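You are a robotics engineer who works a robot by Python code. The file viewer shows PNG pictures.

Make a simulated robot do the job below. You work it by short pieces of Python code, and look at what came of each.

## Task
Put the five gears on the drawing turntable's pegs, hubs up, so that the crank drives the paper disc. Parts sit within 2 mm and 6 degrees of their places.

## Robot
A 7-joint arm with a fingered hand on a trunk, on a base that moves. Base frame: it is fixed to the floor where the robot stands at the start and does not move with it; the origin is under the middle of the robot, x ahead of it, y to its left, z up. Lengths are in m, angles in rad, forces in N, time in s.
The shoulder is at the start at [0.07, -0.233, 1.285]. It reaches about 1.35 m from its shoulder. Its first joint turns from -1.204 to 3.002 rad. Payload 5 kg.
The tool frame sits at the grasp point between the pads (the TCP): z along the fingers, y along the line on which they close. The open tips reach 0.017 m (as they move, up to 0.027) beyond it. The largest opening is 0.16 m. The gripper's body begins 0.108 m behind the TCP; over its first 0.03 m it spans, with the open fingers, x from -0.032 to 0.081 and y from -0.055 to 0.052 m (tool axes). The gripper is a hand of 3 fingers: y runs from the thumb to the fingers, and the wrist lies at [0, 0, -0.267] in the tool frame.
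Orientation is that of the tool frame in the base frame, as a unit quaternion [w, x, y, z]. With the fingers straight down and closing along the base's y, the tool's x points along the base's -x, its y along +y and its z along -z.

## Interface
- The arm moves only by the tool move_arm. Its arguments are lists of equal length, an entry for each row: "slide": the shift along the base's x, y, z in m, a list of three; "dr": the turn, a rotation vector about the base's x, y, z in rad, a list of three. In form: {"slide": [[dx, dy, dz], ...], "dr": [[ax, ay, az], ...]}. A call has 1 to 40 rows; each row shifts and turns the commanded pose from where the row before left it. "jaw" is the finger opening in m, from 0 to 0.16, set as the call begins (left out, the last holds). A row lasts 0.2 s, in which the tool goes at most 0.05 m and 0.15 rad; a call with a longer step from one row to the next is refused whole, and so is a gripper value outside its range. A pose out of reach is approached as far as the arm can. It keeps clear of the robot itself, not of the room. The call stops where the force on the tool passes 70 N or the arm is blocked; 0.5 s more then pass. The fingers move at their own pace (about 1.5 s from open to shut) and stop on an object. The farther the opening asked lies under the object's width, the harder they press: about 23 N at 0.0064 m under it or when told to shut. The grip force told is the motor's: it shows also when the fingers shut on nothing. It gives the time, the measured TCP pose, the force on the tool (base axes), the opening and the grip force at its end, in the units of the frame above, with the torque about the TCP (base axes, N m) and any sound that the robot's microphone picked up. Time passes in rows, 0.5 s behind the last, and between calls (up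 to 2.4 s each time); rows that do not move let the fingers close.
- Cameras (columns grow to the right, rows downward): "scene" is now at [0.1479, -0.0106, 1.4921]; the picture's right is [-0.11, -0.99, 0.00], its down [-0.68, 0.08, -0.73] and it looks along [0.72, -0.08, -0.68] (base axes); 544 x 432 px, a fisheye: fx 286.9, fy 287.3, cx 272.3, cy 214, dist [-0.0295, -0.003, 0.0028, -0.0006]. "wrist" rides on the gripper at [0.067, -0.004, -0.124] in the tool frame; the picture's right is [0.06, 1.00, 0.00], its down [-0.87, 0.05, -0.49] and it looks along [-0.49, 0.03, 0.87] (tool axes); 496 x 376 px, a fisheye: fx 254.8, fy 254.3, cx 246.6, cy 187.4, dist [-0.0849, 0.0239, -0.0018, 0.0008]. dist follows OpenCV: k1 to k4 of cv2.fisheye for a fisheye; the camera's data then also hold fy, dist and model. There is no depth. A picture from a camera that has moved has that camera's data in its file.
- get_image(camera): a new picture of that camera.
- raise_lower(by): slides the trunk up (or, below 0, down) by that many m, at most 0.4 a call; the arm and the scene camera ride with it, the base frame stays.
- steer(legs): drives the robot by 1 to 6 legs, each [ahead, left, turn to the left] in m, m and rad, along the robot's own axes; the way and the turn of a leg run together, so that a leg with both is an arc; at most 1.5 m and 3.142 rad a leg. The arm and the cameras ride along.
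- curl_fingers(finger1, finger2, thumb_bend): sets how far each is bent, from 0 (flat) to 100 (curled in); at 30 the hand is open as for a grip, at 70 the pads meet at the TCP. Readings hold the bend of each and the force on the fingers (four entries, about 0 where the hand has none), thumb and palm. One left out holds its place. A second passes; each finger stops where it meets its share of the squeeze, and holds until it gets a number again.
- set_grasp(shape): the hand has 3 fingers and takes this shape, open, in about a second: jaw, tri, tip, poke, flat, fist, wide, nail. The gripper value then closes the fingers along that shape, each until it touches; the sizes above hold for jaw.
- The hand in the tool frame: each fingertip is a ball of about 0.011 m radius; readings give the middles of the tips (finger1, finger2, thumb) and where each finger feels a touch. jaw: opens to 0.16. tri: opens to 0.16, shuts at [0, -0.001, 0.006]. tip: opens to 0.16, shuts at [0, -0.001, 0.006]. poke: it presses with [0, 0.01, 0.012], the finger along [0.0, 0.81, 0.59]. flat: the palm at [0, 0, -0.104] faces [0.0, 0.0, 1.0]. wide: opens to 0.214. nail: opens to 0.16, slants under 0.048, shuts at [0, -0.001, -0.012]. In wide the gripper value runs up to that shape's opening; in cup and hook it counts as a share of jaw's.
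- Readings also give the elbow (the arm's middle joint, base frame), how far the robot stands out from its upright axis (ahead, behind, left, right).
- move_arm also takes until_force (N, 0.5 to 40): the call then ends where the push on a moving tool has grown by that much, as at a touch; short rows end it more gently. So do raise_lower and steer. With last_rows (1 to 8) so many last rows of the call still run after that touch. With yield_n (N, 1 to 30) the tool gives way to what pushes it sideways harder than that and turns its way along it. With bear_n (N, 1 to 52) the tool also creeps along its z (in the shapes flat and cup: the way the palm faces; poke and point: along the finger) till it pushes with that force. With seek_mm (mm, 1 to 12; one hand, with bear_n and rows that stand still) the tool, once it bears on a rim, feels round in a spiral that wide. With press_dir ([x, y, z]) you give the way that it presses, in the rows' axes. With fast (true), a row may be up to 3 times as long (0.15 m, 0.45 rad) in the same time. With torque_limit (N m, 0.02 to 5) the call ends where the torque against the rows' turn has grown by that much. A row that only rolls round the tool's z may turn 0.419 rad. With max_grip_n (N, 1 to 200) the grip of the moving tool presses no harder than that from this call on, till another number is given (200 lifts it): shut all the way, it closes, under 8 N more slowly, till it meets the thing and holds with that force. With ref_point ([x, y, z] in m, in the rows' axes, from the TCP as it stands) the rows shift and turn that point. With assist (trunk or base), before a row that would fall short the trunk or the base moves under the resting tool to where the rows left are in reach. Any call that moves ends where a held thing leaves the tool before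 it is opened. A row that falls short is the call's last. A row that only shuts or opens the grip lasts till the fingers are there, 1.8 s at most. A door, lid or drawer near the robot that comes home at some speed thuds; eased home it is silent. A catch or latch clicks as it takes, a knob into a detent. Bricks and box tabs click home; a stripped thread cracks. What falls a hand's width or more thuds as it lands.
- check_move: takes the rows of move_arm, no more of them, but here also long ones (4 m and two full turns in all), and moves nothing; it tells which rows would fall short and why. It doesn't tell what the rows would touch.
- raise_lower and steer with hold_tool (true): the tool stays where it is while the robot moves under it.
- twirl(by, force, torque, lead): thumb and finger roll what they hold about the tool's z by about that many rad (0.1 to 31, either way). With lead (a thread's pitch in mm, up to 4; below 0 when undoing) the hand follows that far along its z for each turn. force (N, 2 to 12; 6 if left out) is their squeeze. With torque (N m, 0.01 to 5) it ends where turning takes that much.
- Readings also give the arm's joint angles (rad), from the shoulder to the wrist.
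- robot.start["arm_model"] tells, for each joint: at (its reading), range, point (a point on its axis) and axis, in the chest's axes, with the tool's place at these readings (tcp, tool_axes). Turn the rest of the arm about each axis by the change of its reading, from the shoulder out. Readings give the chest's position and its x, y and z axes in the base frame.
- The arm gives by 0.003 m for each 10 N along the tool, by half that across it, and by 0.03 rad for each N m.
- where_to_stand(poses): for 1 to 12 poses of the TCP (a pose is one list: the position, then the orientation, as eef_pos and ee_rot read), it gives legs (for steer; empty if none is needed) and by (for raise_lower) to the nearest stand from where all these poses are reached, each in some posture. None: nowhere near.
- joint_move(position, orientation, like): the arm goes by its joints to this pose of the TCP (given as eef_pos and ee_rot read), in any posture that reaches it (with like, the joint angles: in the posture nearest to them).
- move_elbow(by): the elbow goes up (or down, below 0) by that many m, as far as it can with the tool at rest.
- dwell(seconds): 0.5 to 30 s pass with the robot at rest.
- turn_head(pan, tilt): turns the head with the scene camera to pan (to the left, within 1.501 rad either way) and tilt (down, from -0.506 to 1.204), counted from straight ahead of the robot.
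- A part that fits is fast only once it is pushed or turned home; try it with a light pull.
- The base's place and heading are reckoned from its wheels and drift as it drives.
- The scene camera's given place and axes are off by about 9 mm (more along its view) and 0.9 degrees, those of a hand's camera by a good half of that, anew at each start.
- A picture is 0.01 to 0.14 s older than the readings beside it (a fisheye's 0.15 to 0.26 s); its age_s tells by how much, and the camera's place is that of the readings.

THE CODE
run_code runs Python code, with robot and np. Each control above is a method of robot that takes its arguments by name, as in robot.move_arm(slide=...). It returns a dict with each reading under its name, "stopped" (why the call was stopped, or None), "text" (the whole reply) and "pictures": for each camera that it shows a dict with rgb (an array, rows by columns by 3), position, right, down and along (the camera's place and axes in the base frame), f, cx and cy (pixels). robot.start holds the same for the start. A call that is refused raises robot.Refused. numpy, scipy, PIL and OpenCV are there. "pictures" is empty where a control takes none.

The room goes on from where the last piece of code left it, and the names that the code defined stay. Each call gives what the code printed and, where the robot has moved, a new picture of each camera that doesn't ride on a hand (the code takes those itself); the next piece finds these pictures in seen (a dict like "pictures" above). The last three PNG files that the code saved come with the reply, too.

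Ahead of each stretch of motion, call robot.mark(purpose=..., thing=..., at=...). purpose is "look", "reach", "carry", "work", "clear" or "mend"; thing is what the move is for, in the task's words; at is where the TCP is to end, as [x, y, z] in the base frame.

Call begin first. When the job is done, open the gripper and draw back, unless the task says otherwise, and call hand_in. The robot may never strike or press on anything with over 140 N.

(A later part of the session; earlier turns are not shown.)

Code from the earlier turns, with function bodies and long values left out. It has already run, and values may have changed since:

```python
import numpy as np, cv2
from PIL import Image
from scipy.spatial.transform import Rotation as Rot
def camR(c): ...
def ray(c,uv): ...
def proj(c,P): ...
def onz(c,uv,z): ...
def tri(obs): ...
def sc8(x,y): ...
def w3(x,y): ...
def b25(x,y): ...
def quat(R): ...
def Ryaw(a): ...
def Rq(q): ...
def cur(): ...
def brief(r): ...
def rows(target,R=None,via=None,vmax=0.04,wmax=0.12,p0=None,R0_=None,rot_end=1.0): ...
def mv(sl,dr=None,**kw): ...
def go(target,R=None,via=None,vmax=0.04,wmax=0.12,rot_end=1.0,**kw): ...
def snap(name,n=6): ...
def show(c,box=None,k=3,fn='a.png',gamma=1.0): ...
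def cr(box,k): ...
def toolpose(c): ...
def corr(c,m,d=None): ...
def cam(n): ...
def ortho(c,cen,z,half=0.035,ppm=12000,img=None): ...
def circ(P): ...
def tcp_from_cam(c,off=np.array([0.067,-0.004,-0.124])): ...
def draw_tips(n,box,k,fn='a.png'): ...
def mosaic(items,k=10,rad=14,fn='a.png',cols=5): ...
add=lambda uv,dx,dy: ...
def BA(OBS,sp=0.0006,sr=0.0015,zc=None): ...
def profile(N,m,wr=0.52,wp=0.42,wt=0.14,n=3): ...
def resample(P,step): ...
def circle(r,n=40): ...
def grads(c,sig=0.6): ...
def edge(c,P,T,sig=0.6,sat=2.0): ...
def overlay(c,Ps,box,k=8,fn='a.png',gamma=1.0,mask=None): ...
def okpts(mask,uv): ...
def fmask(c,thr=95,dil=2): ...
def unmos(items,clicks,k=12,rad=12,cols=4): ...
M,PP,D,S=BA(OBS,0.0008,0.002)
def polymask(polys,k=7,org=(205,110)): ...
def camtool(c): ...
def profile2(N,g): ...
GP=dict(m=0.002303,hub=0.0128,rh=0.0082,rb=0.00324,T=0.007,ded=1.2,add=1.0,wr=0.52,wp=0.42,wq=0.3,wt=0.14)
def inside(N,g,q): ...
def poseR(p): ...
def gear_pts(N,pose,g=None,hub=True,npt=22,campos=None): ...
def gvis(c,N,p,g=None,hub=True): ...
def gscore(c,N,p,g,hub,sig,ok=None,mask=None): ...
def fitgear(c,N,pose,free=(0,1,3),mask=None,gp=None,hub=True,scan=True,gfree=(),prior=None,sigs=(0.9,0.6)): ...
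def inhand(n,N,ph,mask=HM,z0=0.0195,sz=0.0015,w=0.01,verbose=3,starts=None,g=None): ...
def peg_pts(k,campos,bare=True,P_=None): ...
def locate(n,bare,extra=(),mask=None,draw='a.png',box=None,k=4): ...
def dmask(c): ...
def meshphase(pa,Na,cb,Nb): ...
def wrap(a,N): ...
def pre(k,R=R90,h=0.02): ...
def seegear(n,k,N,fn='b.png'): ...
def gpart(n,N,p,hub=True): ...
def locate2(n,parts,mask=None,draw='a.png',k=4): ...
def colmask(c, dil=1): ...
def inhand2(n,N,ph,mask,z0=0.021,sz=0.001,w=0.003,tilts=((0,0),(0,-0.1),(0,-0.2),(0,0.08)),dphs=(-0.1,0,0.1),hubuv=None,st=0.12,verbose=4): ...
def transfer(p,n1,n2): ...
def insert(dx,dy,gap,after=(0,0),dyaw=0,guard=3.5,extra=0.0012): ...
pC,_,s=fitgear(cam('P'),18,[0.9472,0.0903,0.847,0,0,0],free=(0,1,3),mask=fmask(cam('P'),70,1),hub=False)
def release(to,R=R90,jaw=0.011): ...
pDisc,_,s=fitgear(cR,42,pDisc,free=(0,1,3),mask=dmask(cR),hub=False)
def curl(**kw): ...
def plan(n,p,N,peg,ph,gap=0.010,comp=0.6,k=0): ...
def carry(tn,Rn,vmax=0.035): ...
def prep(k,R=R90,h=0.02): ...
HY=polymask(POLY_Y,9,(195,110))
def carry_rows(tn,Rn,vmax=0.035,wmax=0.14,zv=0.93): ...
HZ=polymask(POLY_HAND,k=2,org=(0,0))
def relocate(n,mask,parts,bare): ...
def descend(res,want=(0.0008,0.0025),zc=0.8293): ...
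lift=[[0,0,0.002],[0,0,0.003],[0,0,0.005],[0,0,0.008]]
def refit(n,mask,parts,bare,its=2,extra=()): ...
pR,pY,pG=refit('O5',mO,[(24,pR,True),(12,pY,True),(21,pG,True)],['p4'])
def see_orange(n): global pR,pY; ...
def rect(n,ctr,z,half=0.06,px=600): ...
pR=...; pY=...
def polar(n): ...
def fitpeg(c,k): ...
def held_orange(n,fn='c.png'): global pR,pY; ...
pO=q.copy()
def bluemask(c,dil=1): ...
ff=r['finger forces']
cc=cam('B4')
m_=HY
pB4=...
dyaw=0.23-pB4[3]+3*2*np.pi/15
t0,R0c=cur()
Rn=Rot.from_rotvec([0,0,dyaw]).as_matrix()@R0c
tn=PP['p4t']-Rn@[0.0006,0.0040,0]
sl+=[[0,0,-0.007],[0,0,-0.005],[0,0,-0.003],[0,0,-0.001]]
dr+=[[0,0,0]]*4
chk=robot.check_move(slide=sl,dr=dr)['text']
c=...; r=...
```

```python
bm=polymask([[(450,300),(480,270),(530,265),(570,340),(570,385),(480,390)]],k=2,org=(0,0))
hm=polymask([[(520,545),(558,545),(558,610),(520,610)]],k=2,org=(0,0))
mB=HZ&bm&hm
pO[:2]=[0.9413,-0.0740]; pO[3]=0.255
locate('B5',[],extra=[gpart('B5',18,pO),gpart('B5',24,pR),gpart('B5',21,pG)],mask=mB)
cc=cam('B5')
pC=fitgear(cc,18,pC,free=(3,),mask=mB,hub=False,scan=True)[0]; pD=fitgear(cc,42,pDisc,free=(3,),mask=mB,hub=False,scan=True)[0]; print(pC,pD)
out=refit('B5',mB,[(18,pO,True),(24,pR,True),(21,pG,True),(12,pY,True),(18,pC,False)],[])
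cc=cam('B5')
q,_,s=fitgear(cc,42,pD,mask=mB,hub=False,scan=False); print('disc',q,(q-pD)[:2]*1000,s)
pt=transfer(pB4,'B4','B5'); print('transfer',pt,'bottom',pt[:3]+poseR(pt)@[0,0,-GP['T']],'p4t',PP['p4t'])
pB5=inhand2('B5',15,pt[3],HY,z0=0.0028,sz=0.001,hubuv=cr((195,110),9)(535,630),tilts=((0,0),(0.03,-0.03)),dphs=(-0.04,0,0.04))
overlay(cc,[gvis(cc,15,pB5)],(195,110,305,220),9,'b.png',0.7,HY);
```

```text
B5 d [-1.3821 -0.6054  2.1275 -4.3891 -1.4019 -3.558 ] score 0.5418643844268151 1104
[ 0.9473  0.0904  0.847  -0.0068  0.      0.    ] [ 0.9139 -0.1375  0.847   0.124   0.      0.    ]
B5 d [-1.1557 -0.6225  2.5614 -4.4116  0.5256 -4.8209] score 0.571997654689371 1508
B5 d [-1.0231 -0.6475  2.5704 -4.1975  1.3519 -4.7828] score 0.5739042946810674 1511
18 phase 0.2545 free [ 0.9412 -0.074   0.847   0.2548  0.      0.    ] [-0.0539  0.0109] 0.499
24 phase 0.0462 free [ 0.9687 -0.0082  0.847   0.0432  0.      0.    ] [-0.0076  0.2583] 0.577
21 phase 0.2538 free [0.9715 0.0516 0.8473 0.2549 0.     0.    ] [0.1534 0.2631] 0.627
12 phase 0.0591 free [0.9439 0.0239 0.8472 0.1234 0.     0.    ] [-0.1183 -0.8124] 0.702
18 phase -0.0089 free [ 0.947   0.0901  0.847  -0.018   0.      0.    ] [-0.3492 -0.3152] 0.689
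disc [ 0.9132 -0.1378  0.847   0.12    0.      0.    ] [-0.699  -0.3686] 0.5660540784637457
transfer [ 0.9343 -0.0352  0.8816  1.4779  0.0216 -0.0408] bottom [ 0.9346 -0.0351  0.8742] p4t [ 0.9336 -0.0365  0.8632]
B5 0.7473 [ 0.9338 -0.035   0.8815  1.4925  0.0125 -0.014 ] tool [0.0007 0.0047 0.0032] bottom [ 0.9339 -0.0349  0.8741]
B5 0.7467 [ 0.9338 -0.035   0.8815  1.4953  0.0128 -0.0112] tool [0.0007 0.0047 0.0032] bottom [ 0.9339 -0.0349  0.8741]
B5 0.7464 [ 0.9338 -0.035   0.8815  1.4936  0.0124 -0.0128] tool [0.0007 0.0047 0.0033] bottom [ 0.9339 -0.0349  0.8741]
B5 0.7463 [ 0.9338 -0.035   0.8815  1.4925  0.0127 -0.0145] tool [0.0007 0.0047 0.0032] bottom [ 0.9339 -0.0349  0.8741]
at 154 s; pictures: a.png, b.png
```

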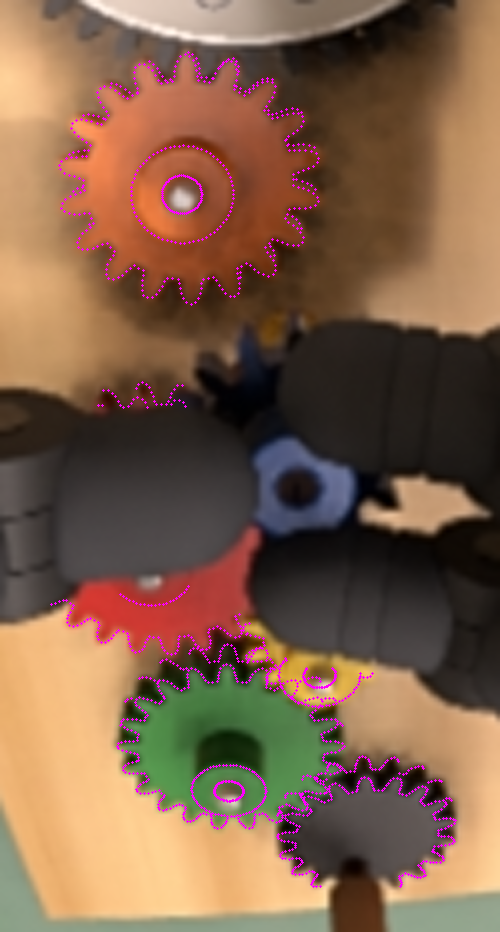

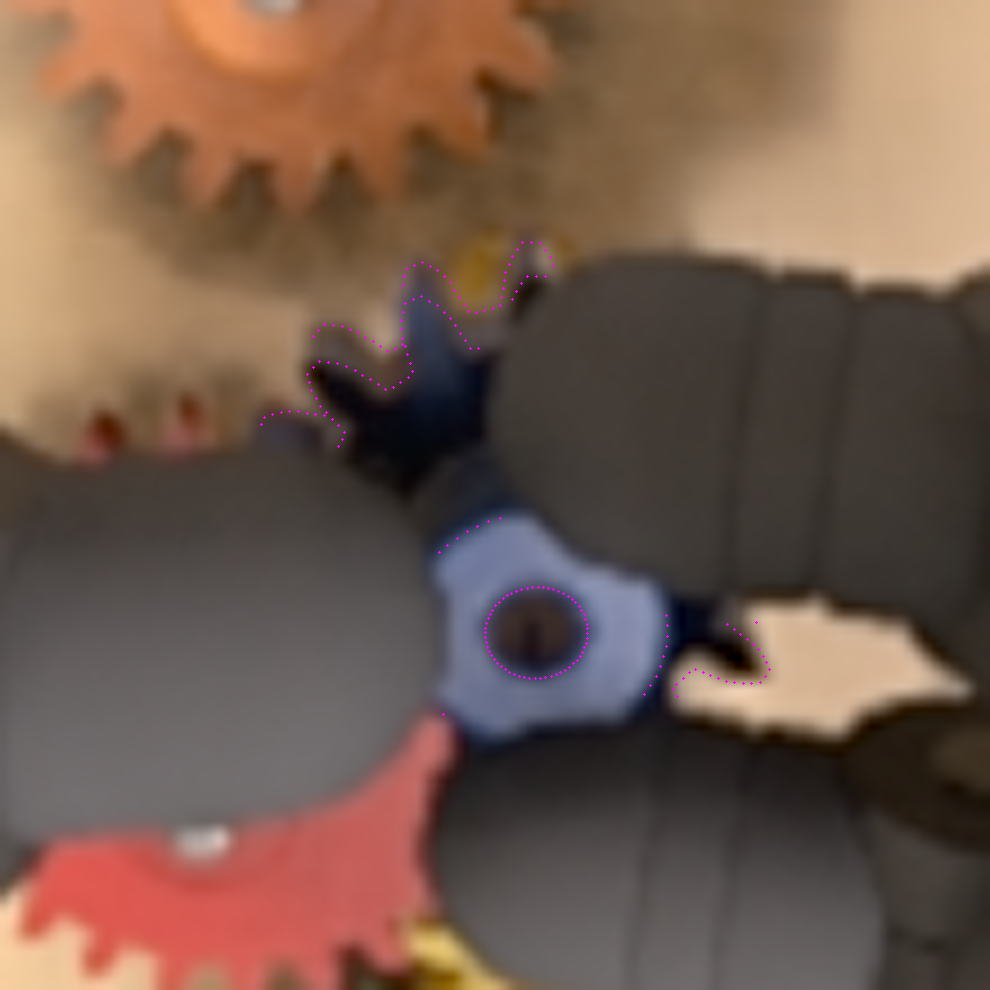

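```python
p4=np.array([0.9335,-0.0366])
print('from red',meshphase(np.r_[0.9688,-0.0085,0.847,0.040],24,p4,15),'from orange',meshphase(pO,18,p4,15),'now',pB5[3]%(2*np.pi/15))
dx,dy=-0.0002,-0.0012
sl=[[dx/2,dy/2,-0.003]]*2+[[0,0,-0.0015]]*6+[[0,0,-0.0025]]*4+[[0,0,-0.0012]]*8+[[0,0,-0.0006]]*2
print(np.sum(sl,0))
robot.mark(purpose='carry',thing='blue gear onto its peg',at=[0.9377,-0.0382,0.847])
r=mv(sl,until_force=4.5)
c=snap('B6'); show(c,None,2,'c.png',0.8); show(c,(195,110,305,220),9,'b.png',0.7)
out=refit('B6',mB,[(18,pO,True),(24,pR,True),(21,pG,True),(18,pC,False)],[])
pt=transfer(pB5,'B5','B6'); print('transfer',pt,'bottom',pt[:3]+poseR(pt)@[0,0,-GP['T']])
```

```text
from red 0.21795013273264052 from orange 0.25105939565629587 now 0.2358195923873761
[-0.0002 -0.0012 -0.0358]
{'stopped': "stopped in row 22: the force on the tool changed by as much as was asked; the commanded pose now lies on the row's line, as far along as the tool got", 'time': 159.4, 'eef_pos': [0.9383, -0.037, 0.8469], 'ee_rot': [0.0, -0.586, 0.811, 0.0], 'wrist_force': [-0.2, 1.0, 0.4], 'wrist_torque': [-0.02, 0.0, 0.0], 'width': 0.0001, 'gripper_force': 8.6, 'finger forces': [6.9, 3.3, 0.0, 0.0, 6.5, 0.0], 'fingertips': [[0.0151, 0.0099, -0.0122], [-0.0147, 0.0078, -0.0118], [-0.0005, -0.013, -0.0131]], 'joint angles': [1.815, 0.415, -2.121, 1.7, -1.1, 0.162, 0.012]}
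  EXTRA: ['touch: [[0.0083, 0.0057, -0.0119], [-0.0073, 0.0071, -0.0115], [0.0023, -0.0032, -0.0127]]', "joints allow a turn about the tool's z of: [2.967, -3.142]", "stopped in row 22: the force on the tool changed by as much as was asked; the commanded pose now lies on the row's line, as far along as the tool got"]
B6 d [-0.4362 -0.3962  0.4403 -1.5037 -5.5256 -1.3867] score 0.522790510178177 1314
B6 d [-0.3029 -0.3268  0.8405 -2.2947 -2.4618 -4.4931] score 0.5623179030823631 1314
18 phase 0.23 free [ 0.9413 -0.0741  0.847   0.23    0.      0.    ] [ 0.0495 -0.0585] 0.498
24 phase -0.0067 free [ 0.9686 -0.0083  0.847  -0.0095  0.      0.    ] [-0.1232  0.1529] 0.577
21 phase 0.2529 free [0.9713 0.0515 0.8473 0.2535 0.     0.    ] [-0.0549  0.2145] 0.644
18 phase -0.0174 free [ 0.9471  0.0904  0.847  -0.0156  0.      0.    ] [-0.237  -0.0638] 0.666
transfer [ 0.9335 -0.0365  0.8455  1.5002  0.0155 -0.0187] bottom [ 0.9336 -0.0364  0.8381]
at 159 s; pictures: scene, c.png, b.png, a.png
```

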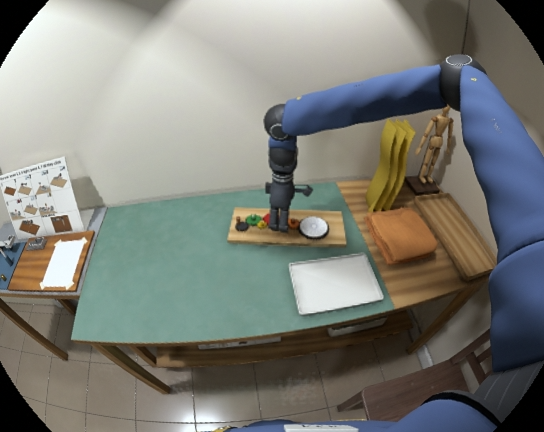

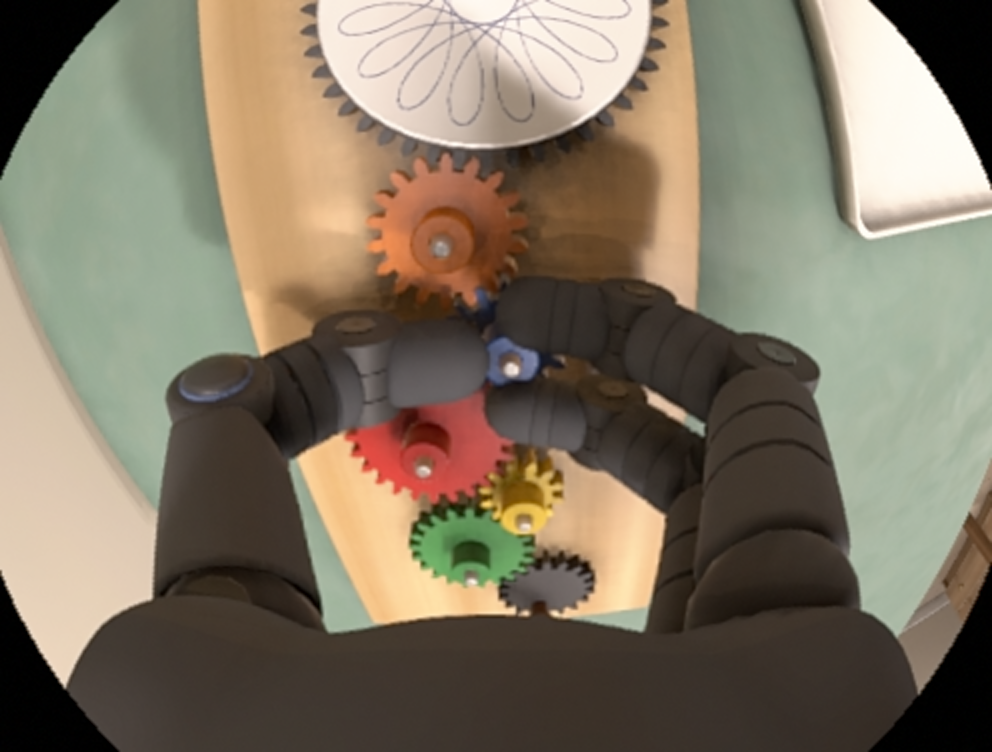

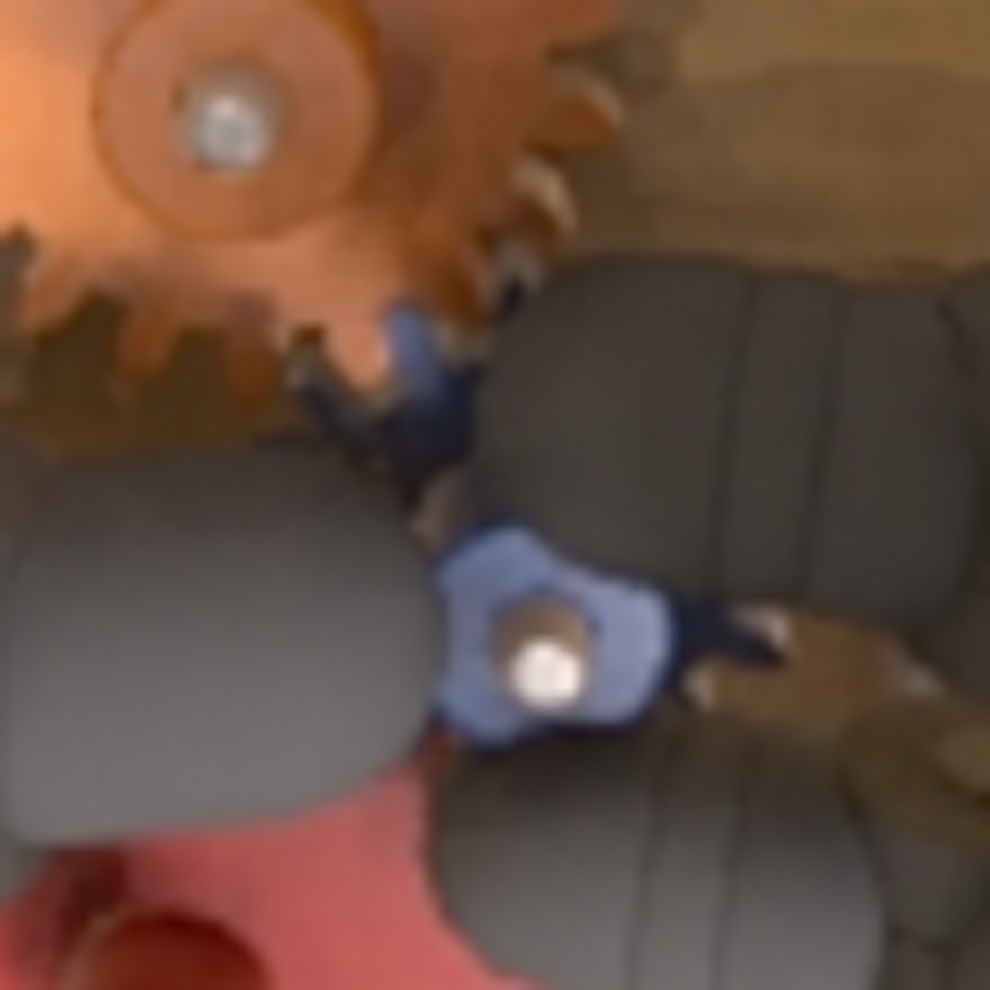

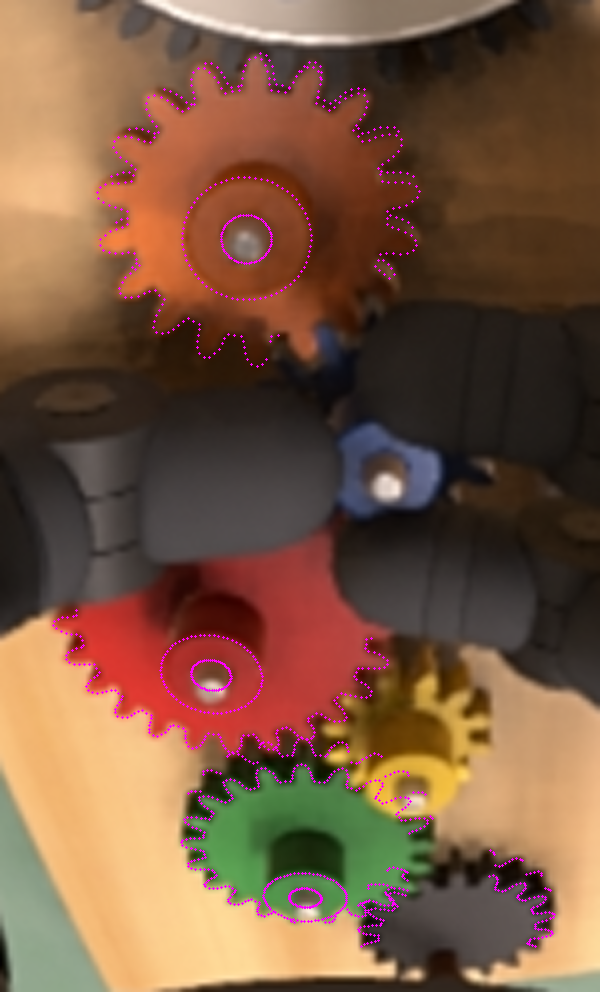

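```python
robot.mark(purpose='clear',thing='blue gear',at=[0.938,-0.037,0.925])
r=mv([[0,0,0.0003],[0,0,0.001],[0,0,0.004],[0,0,0.010],[0,0,0.018],[0,0,0.022],[0,0,0.015],[0,0,0.007]],jaw=0.02)
c=snap('F1'); show(c,None,2,'c.png',0.8); show(c,(170,40,330,260),5,'b.png',0.75)
```

```text
{'stopped': None, 'time': 162.2, 'eef_pos': [0.9383, -0.0384, 0.9266], 'ee_rot': [0.0, -0.586, 0.811, 0.0], 'wrist_force': [0.0, -0.3, 0.6], 'wrist_torque': [0.0, -0.01, 0.0], 'width': 0.0212, 'gripper_force': 0.0, 'finger forces': [0.0, 0.0, 0.1, 0.0, 0.1, 0.0], 'fingertips': [[0.014, 0.0191, -0.0108], [-0.0153, 0.0209, -0.0114], [-0.0007, -0.0223, -0.0133]], 'joint angles': [1.909, 0.433, -2.084, 1.733, -1.162, 0.241, 0.023]}
  EXTRA: ["joints allow a turn about the tool's z of: [2.967, -3.142]"]
at 162 s; pictures: scene, c.png, b.png
```

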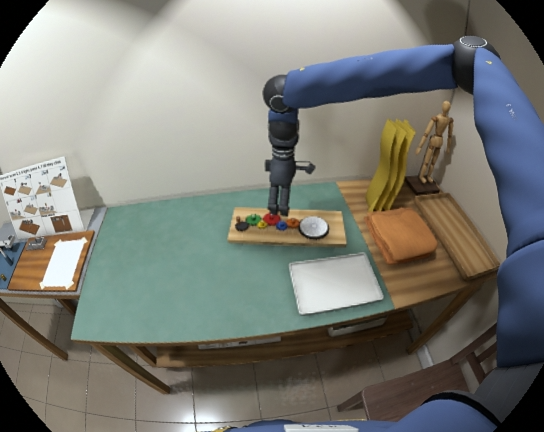

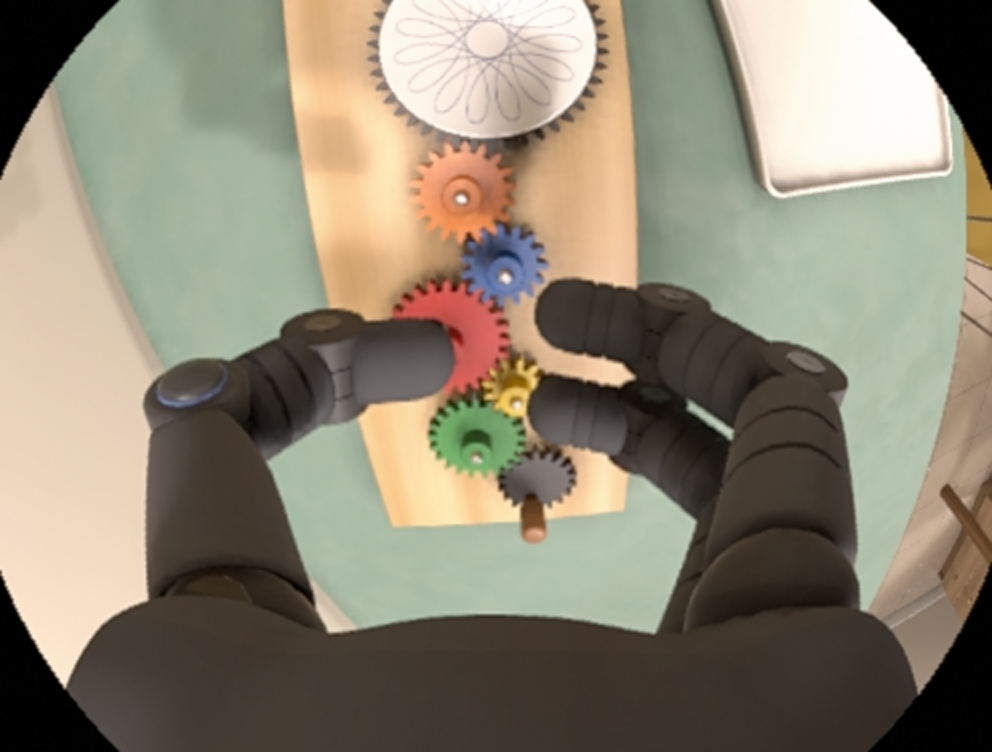

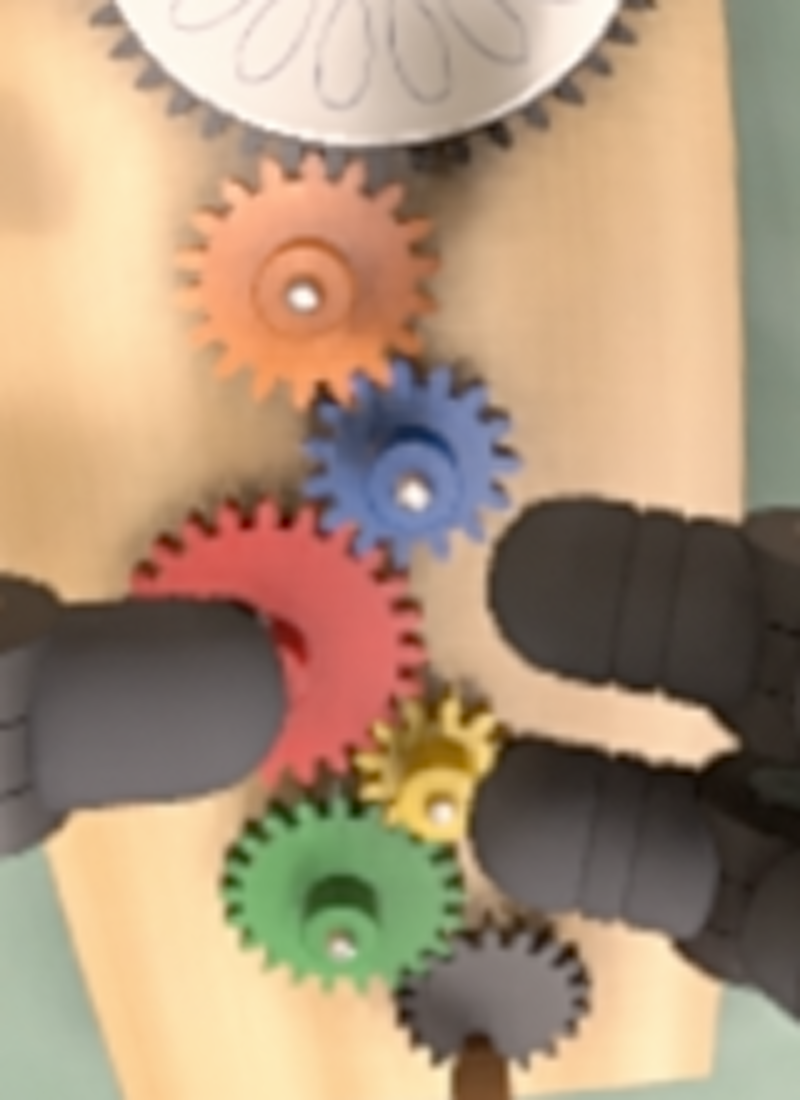

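```python
POLY_F=[[(140,380),(235,350),(280,320),(320,305),(365,316),(445,316),(458,350),(450,390),(400,408),(330,430),(280,460),(320,610),(140,610)],
 [(532,310),(550,277),(640,280),(700,285),(850,370),(860,620),(660,630),(690,520),(620,470),(590,455),(545,445),(525,410),(540,375),(630,376),(560,352)],[(0,600),(992,600),(992,752),(0,752)],[(516,495),(548,495),(548,548),(516,548)]]
mF=polymask(POLY_F,k=2,org=(0,0))
pB=np.r_[p4,0.847,0.24,0,0]
G={'crank':(18,pC,False),'green':(21,pG,True),'yellow':(12,pY,True),'red':(24,pR,True),'blue':(15,pB,True),'orange':(18,pO,True),'disc':(42,pD,False)}
locate('F1',[],extra=[gpart('F1',N,p,h) for N,p,h in G.values()],mask=mF)
for it in range(2):
    cc=cam('F1')
    G={k:(N,fitgear(cc,N,p,free=(3,),mask=mF,hub=h,scan=True)[0],h) for k,(N,p,h) in G.items()}
    locate('F1',[],extra=[gpart('F1',N,p,h) for k,(N,p,h) in G.items() if k!='disc'],mask=mF,k=5)
cc=cam('F1'); F={}
for k,(N,p,h) in G.items():
    q=fitgear(cc,N,p,mask=mF,hub=h,scan=False)[0]; F[k]=q
    qz=fitgear(cc,N,q,free=(0,1,2,3),mask=mF,hub=h,scan=False)[0]
    print(k,'xy off mm',((q-p)[:2]*1000).round(2),'phase',round(q[3],3),'free z',round(qz[2],4))
ks=list(G)
for a,b in zip(ks,ks[1:]):
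    Na,Nb=G[a][0],G[b][0]; d=np.hypot(*(F[a][:2]-F[b][:2]))
    print(a,b,'centre mm',round(d*1000,1),'pitch sum',round((Na+Nb)*GP['m']*500,1),'tooth offset mm',round(wrap(meshphase(F[a],Na,F[b],Nb)-F[b][3],Nb)*Nb*GP['m']*500,2))
# peg tips over the hubs, magnified
ims=[]
for n,k in (('F1','green'),('B6','yellow'),('B6','red'),('F1','blue'),('F1','orange')):
    c_=cam(n); p=G[k][1]; top=np.r_[p[:2],0.8632]; u=proj(c_,top[None])[0].astype(int); box=(u[0]-14,u[1]-16,u[0]+14,u[1]+12)
    a_,_=circle(0.002,16); h_,_=circle(GP['rh'],40)
    ims.append(overlay(c_,[np.c_[a_,np.zeros(16)]+top,np.c_[h_,np.zeros(40)]+np.r_[p[:2],0.847+GP['hub']]],box,10,None,0.8))
Image.fromarray(np.hstack(ims)).save('b.png')
```

```text
F1 d [-0.1789 -2.5392 -0.5168  3.223  -2.3845 -3.8355] score 0.4978589532909821 2712
F1 d [-0.082  -1.2995  0.9213 -2.2951 -0.1549 -6.0583] score 0.5942565369152727 2250
F1 d [ 0.0094 -1.317   0.9586 -2.2026  0.5467 -6.5509] score 0.5947236098796372 2251
crank xy off mm [-0.18 -0.56] phase 0.331 free z 0.8483
green xy off mm [0.14 0.09] phase 0.258 free z 0.846
yellow xy off mm [-0.09  0.3 ] phase 0.107 free z 0.8446
red xy off mm [-0.05  0.01] phase 0.228 free z 0.8466
blue xy off mm [-0.4  -0.27] phase 0.377 free z 0.8479
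orange xy off mm [0.22 0.01] phase 0.206 free z 0.844
disc xy off mm [-0.79 -0.47] phase 0.137 free z 0.846
crank green centre mm 45.5 pitch sum 44.9 tooth offset mm -0.49
green yellow centre mm 38.1 pitch sum 38.0 tooth offset mm -0.36
yellow red centre mm 41.6 pitch sum 41.5 tooth offset mm 0.48
red blue centre mm 45.5 pitch sum 44.9 tooth offset mm -0.63
blue orange centre mm 38.1 pitch sum 38.0 tooth offset mm -0.48
orange disc centre mm 70.0 pitch sum 69.1 tooth offset mm -0.03
at 162 s; pictures: a.png, b.png
```

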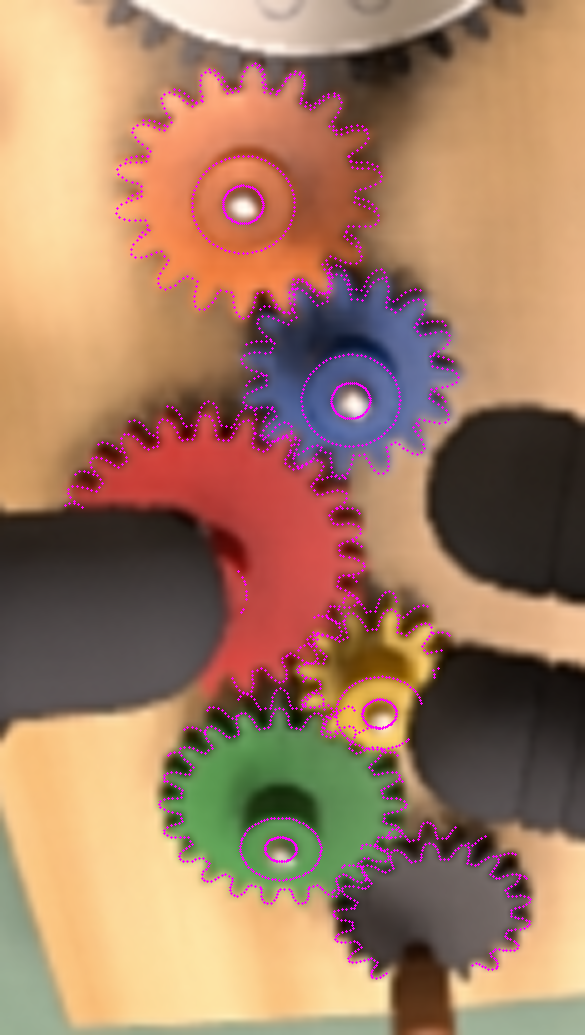

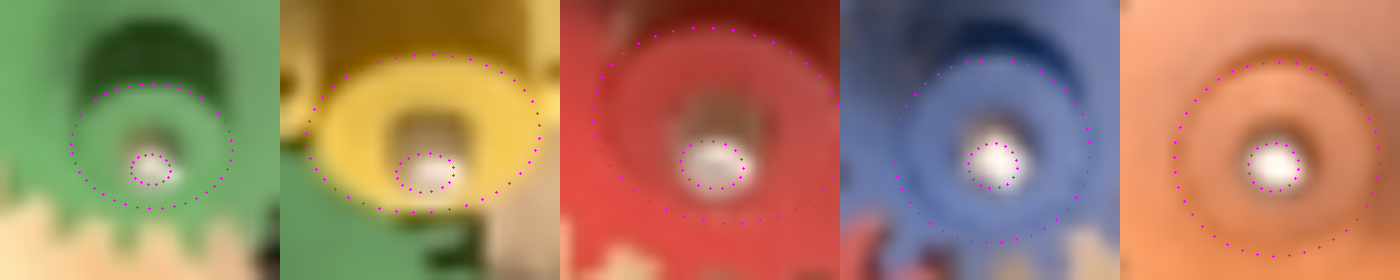

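```python
robot.mark(purpose='clear',thing='drawing turntable',at=[0.78,-0.10,1.04])
t,R=cur()
r=go([0.78,-0.10,1.04],via=[[t[0],t[1],1.0]],vmax=0.04,jaw=0.10,max_grip_n=200)
s1=robot.get_image(camera='scene')['pictures']['scene']; s0=robot.start['pictures']['scene']
Image.fromarray(np.hstack([s0['rgb'],s1['rgb']])).resize((1632,648),Image.BICUBIC).save('a.png')
Image.fromarray(s1['rgb'][190:260,215:360]).resize((1160,560),Image.BICUBIC).save('b.png')
```

```text
{'stopped': None, 'time': 164.2, 'eef_pos': [0.7809, -0.098, 1.0389], 'ee_rot': [0.001, -0.585, 0.811, 0.0], 'wrist_force': [-0.2, 0.3, 0.4], 'wrist_torque': [0.01, -0.03, -0.02], 'width': 0.0981, 'gripper_force': 0.0, 'finger forces': [0.0, 0.0, 0.1, 0.1, 0.0, 0.1], 'fingertips': [[0.0142, 0.0596, 0.0065], [-0.0151, 0.059, 0.0057], [0.0001, -0.0615, 0.0043]], 'joint angles': [2.105, 0.653, -2.002, 2.166, -1.262, 0.29, 0.218]}
  EXTRA: ["joints allow a turn about the tool's z of: [2.793, -3.142]"]
at 164 s; pictures: scene, a.png, b.png
```

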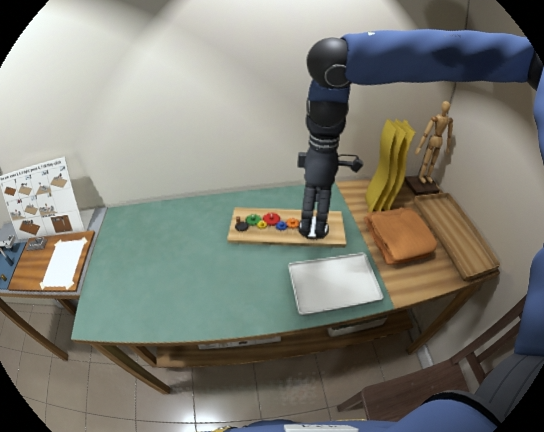

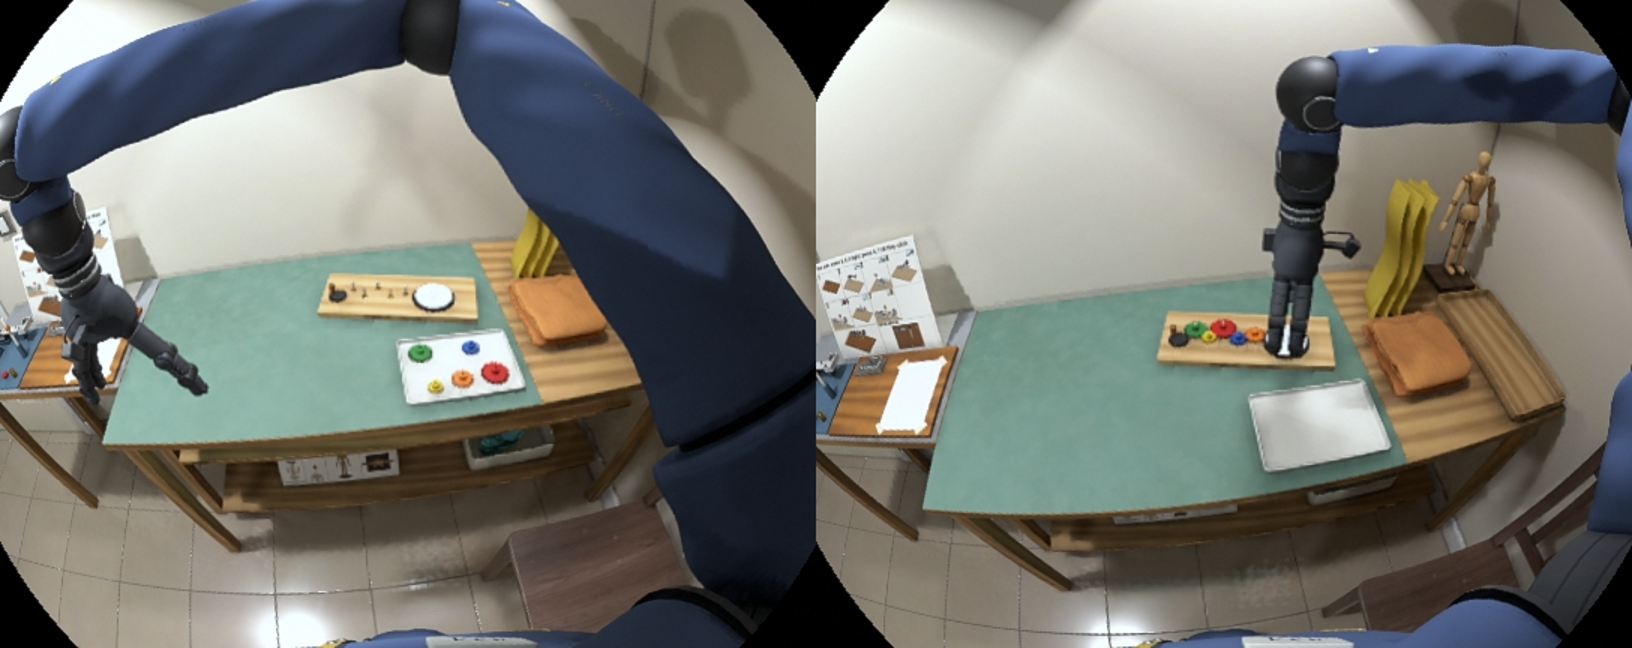

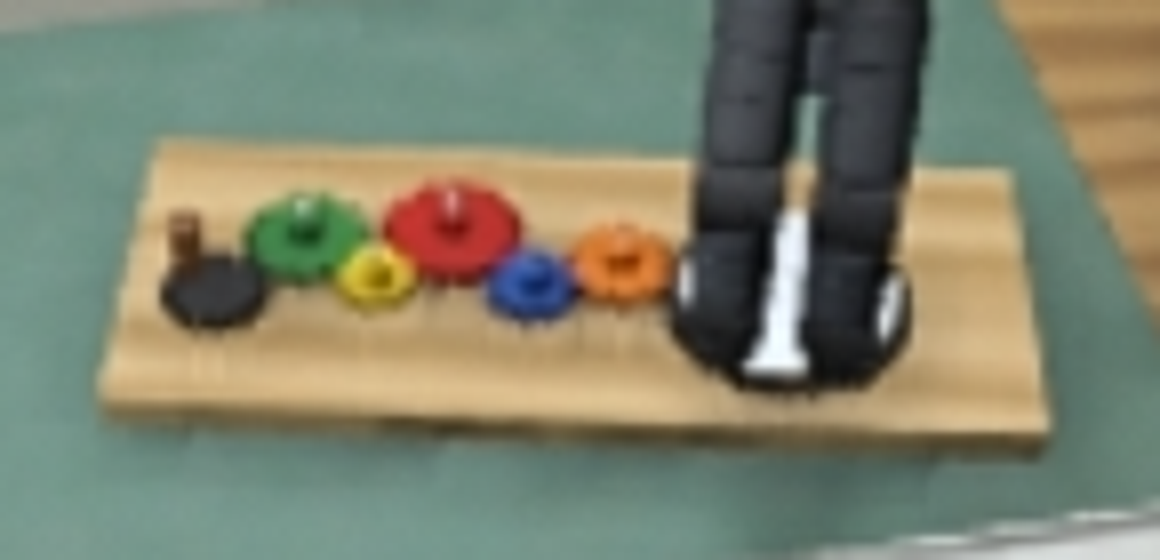

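Request:
hand_in()

```text
Handed in.
```

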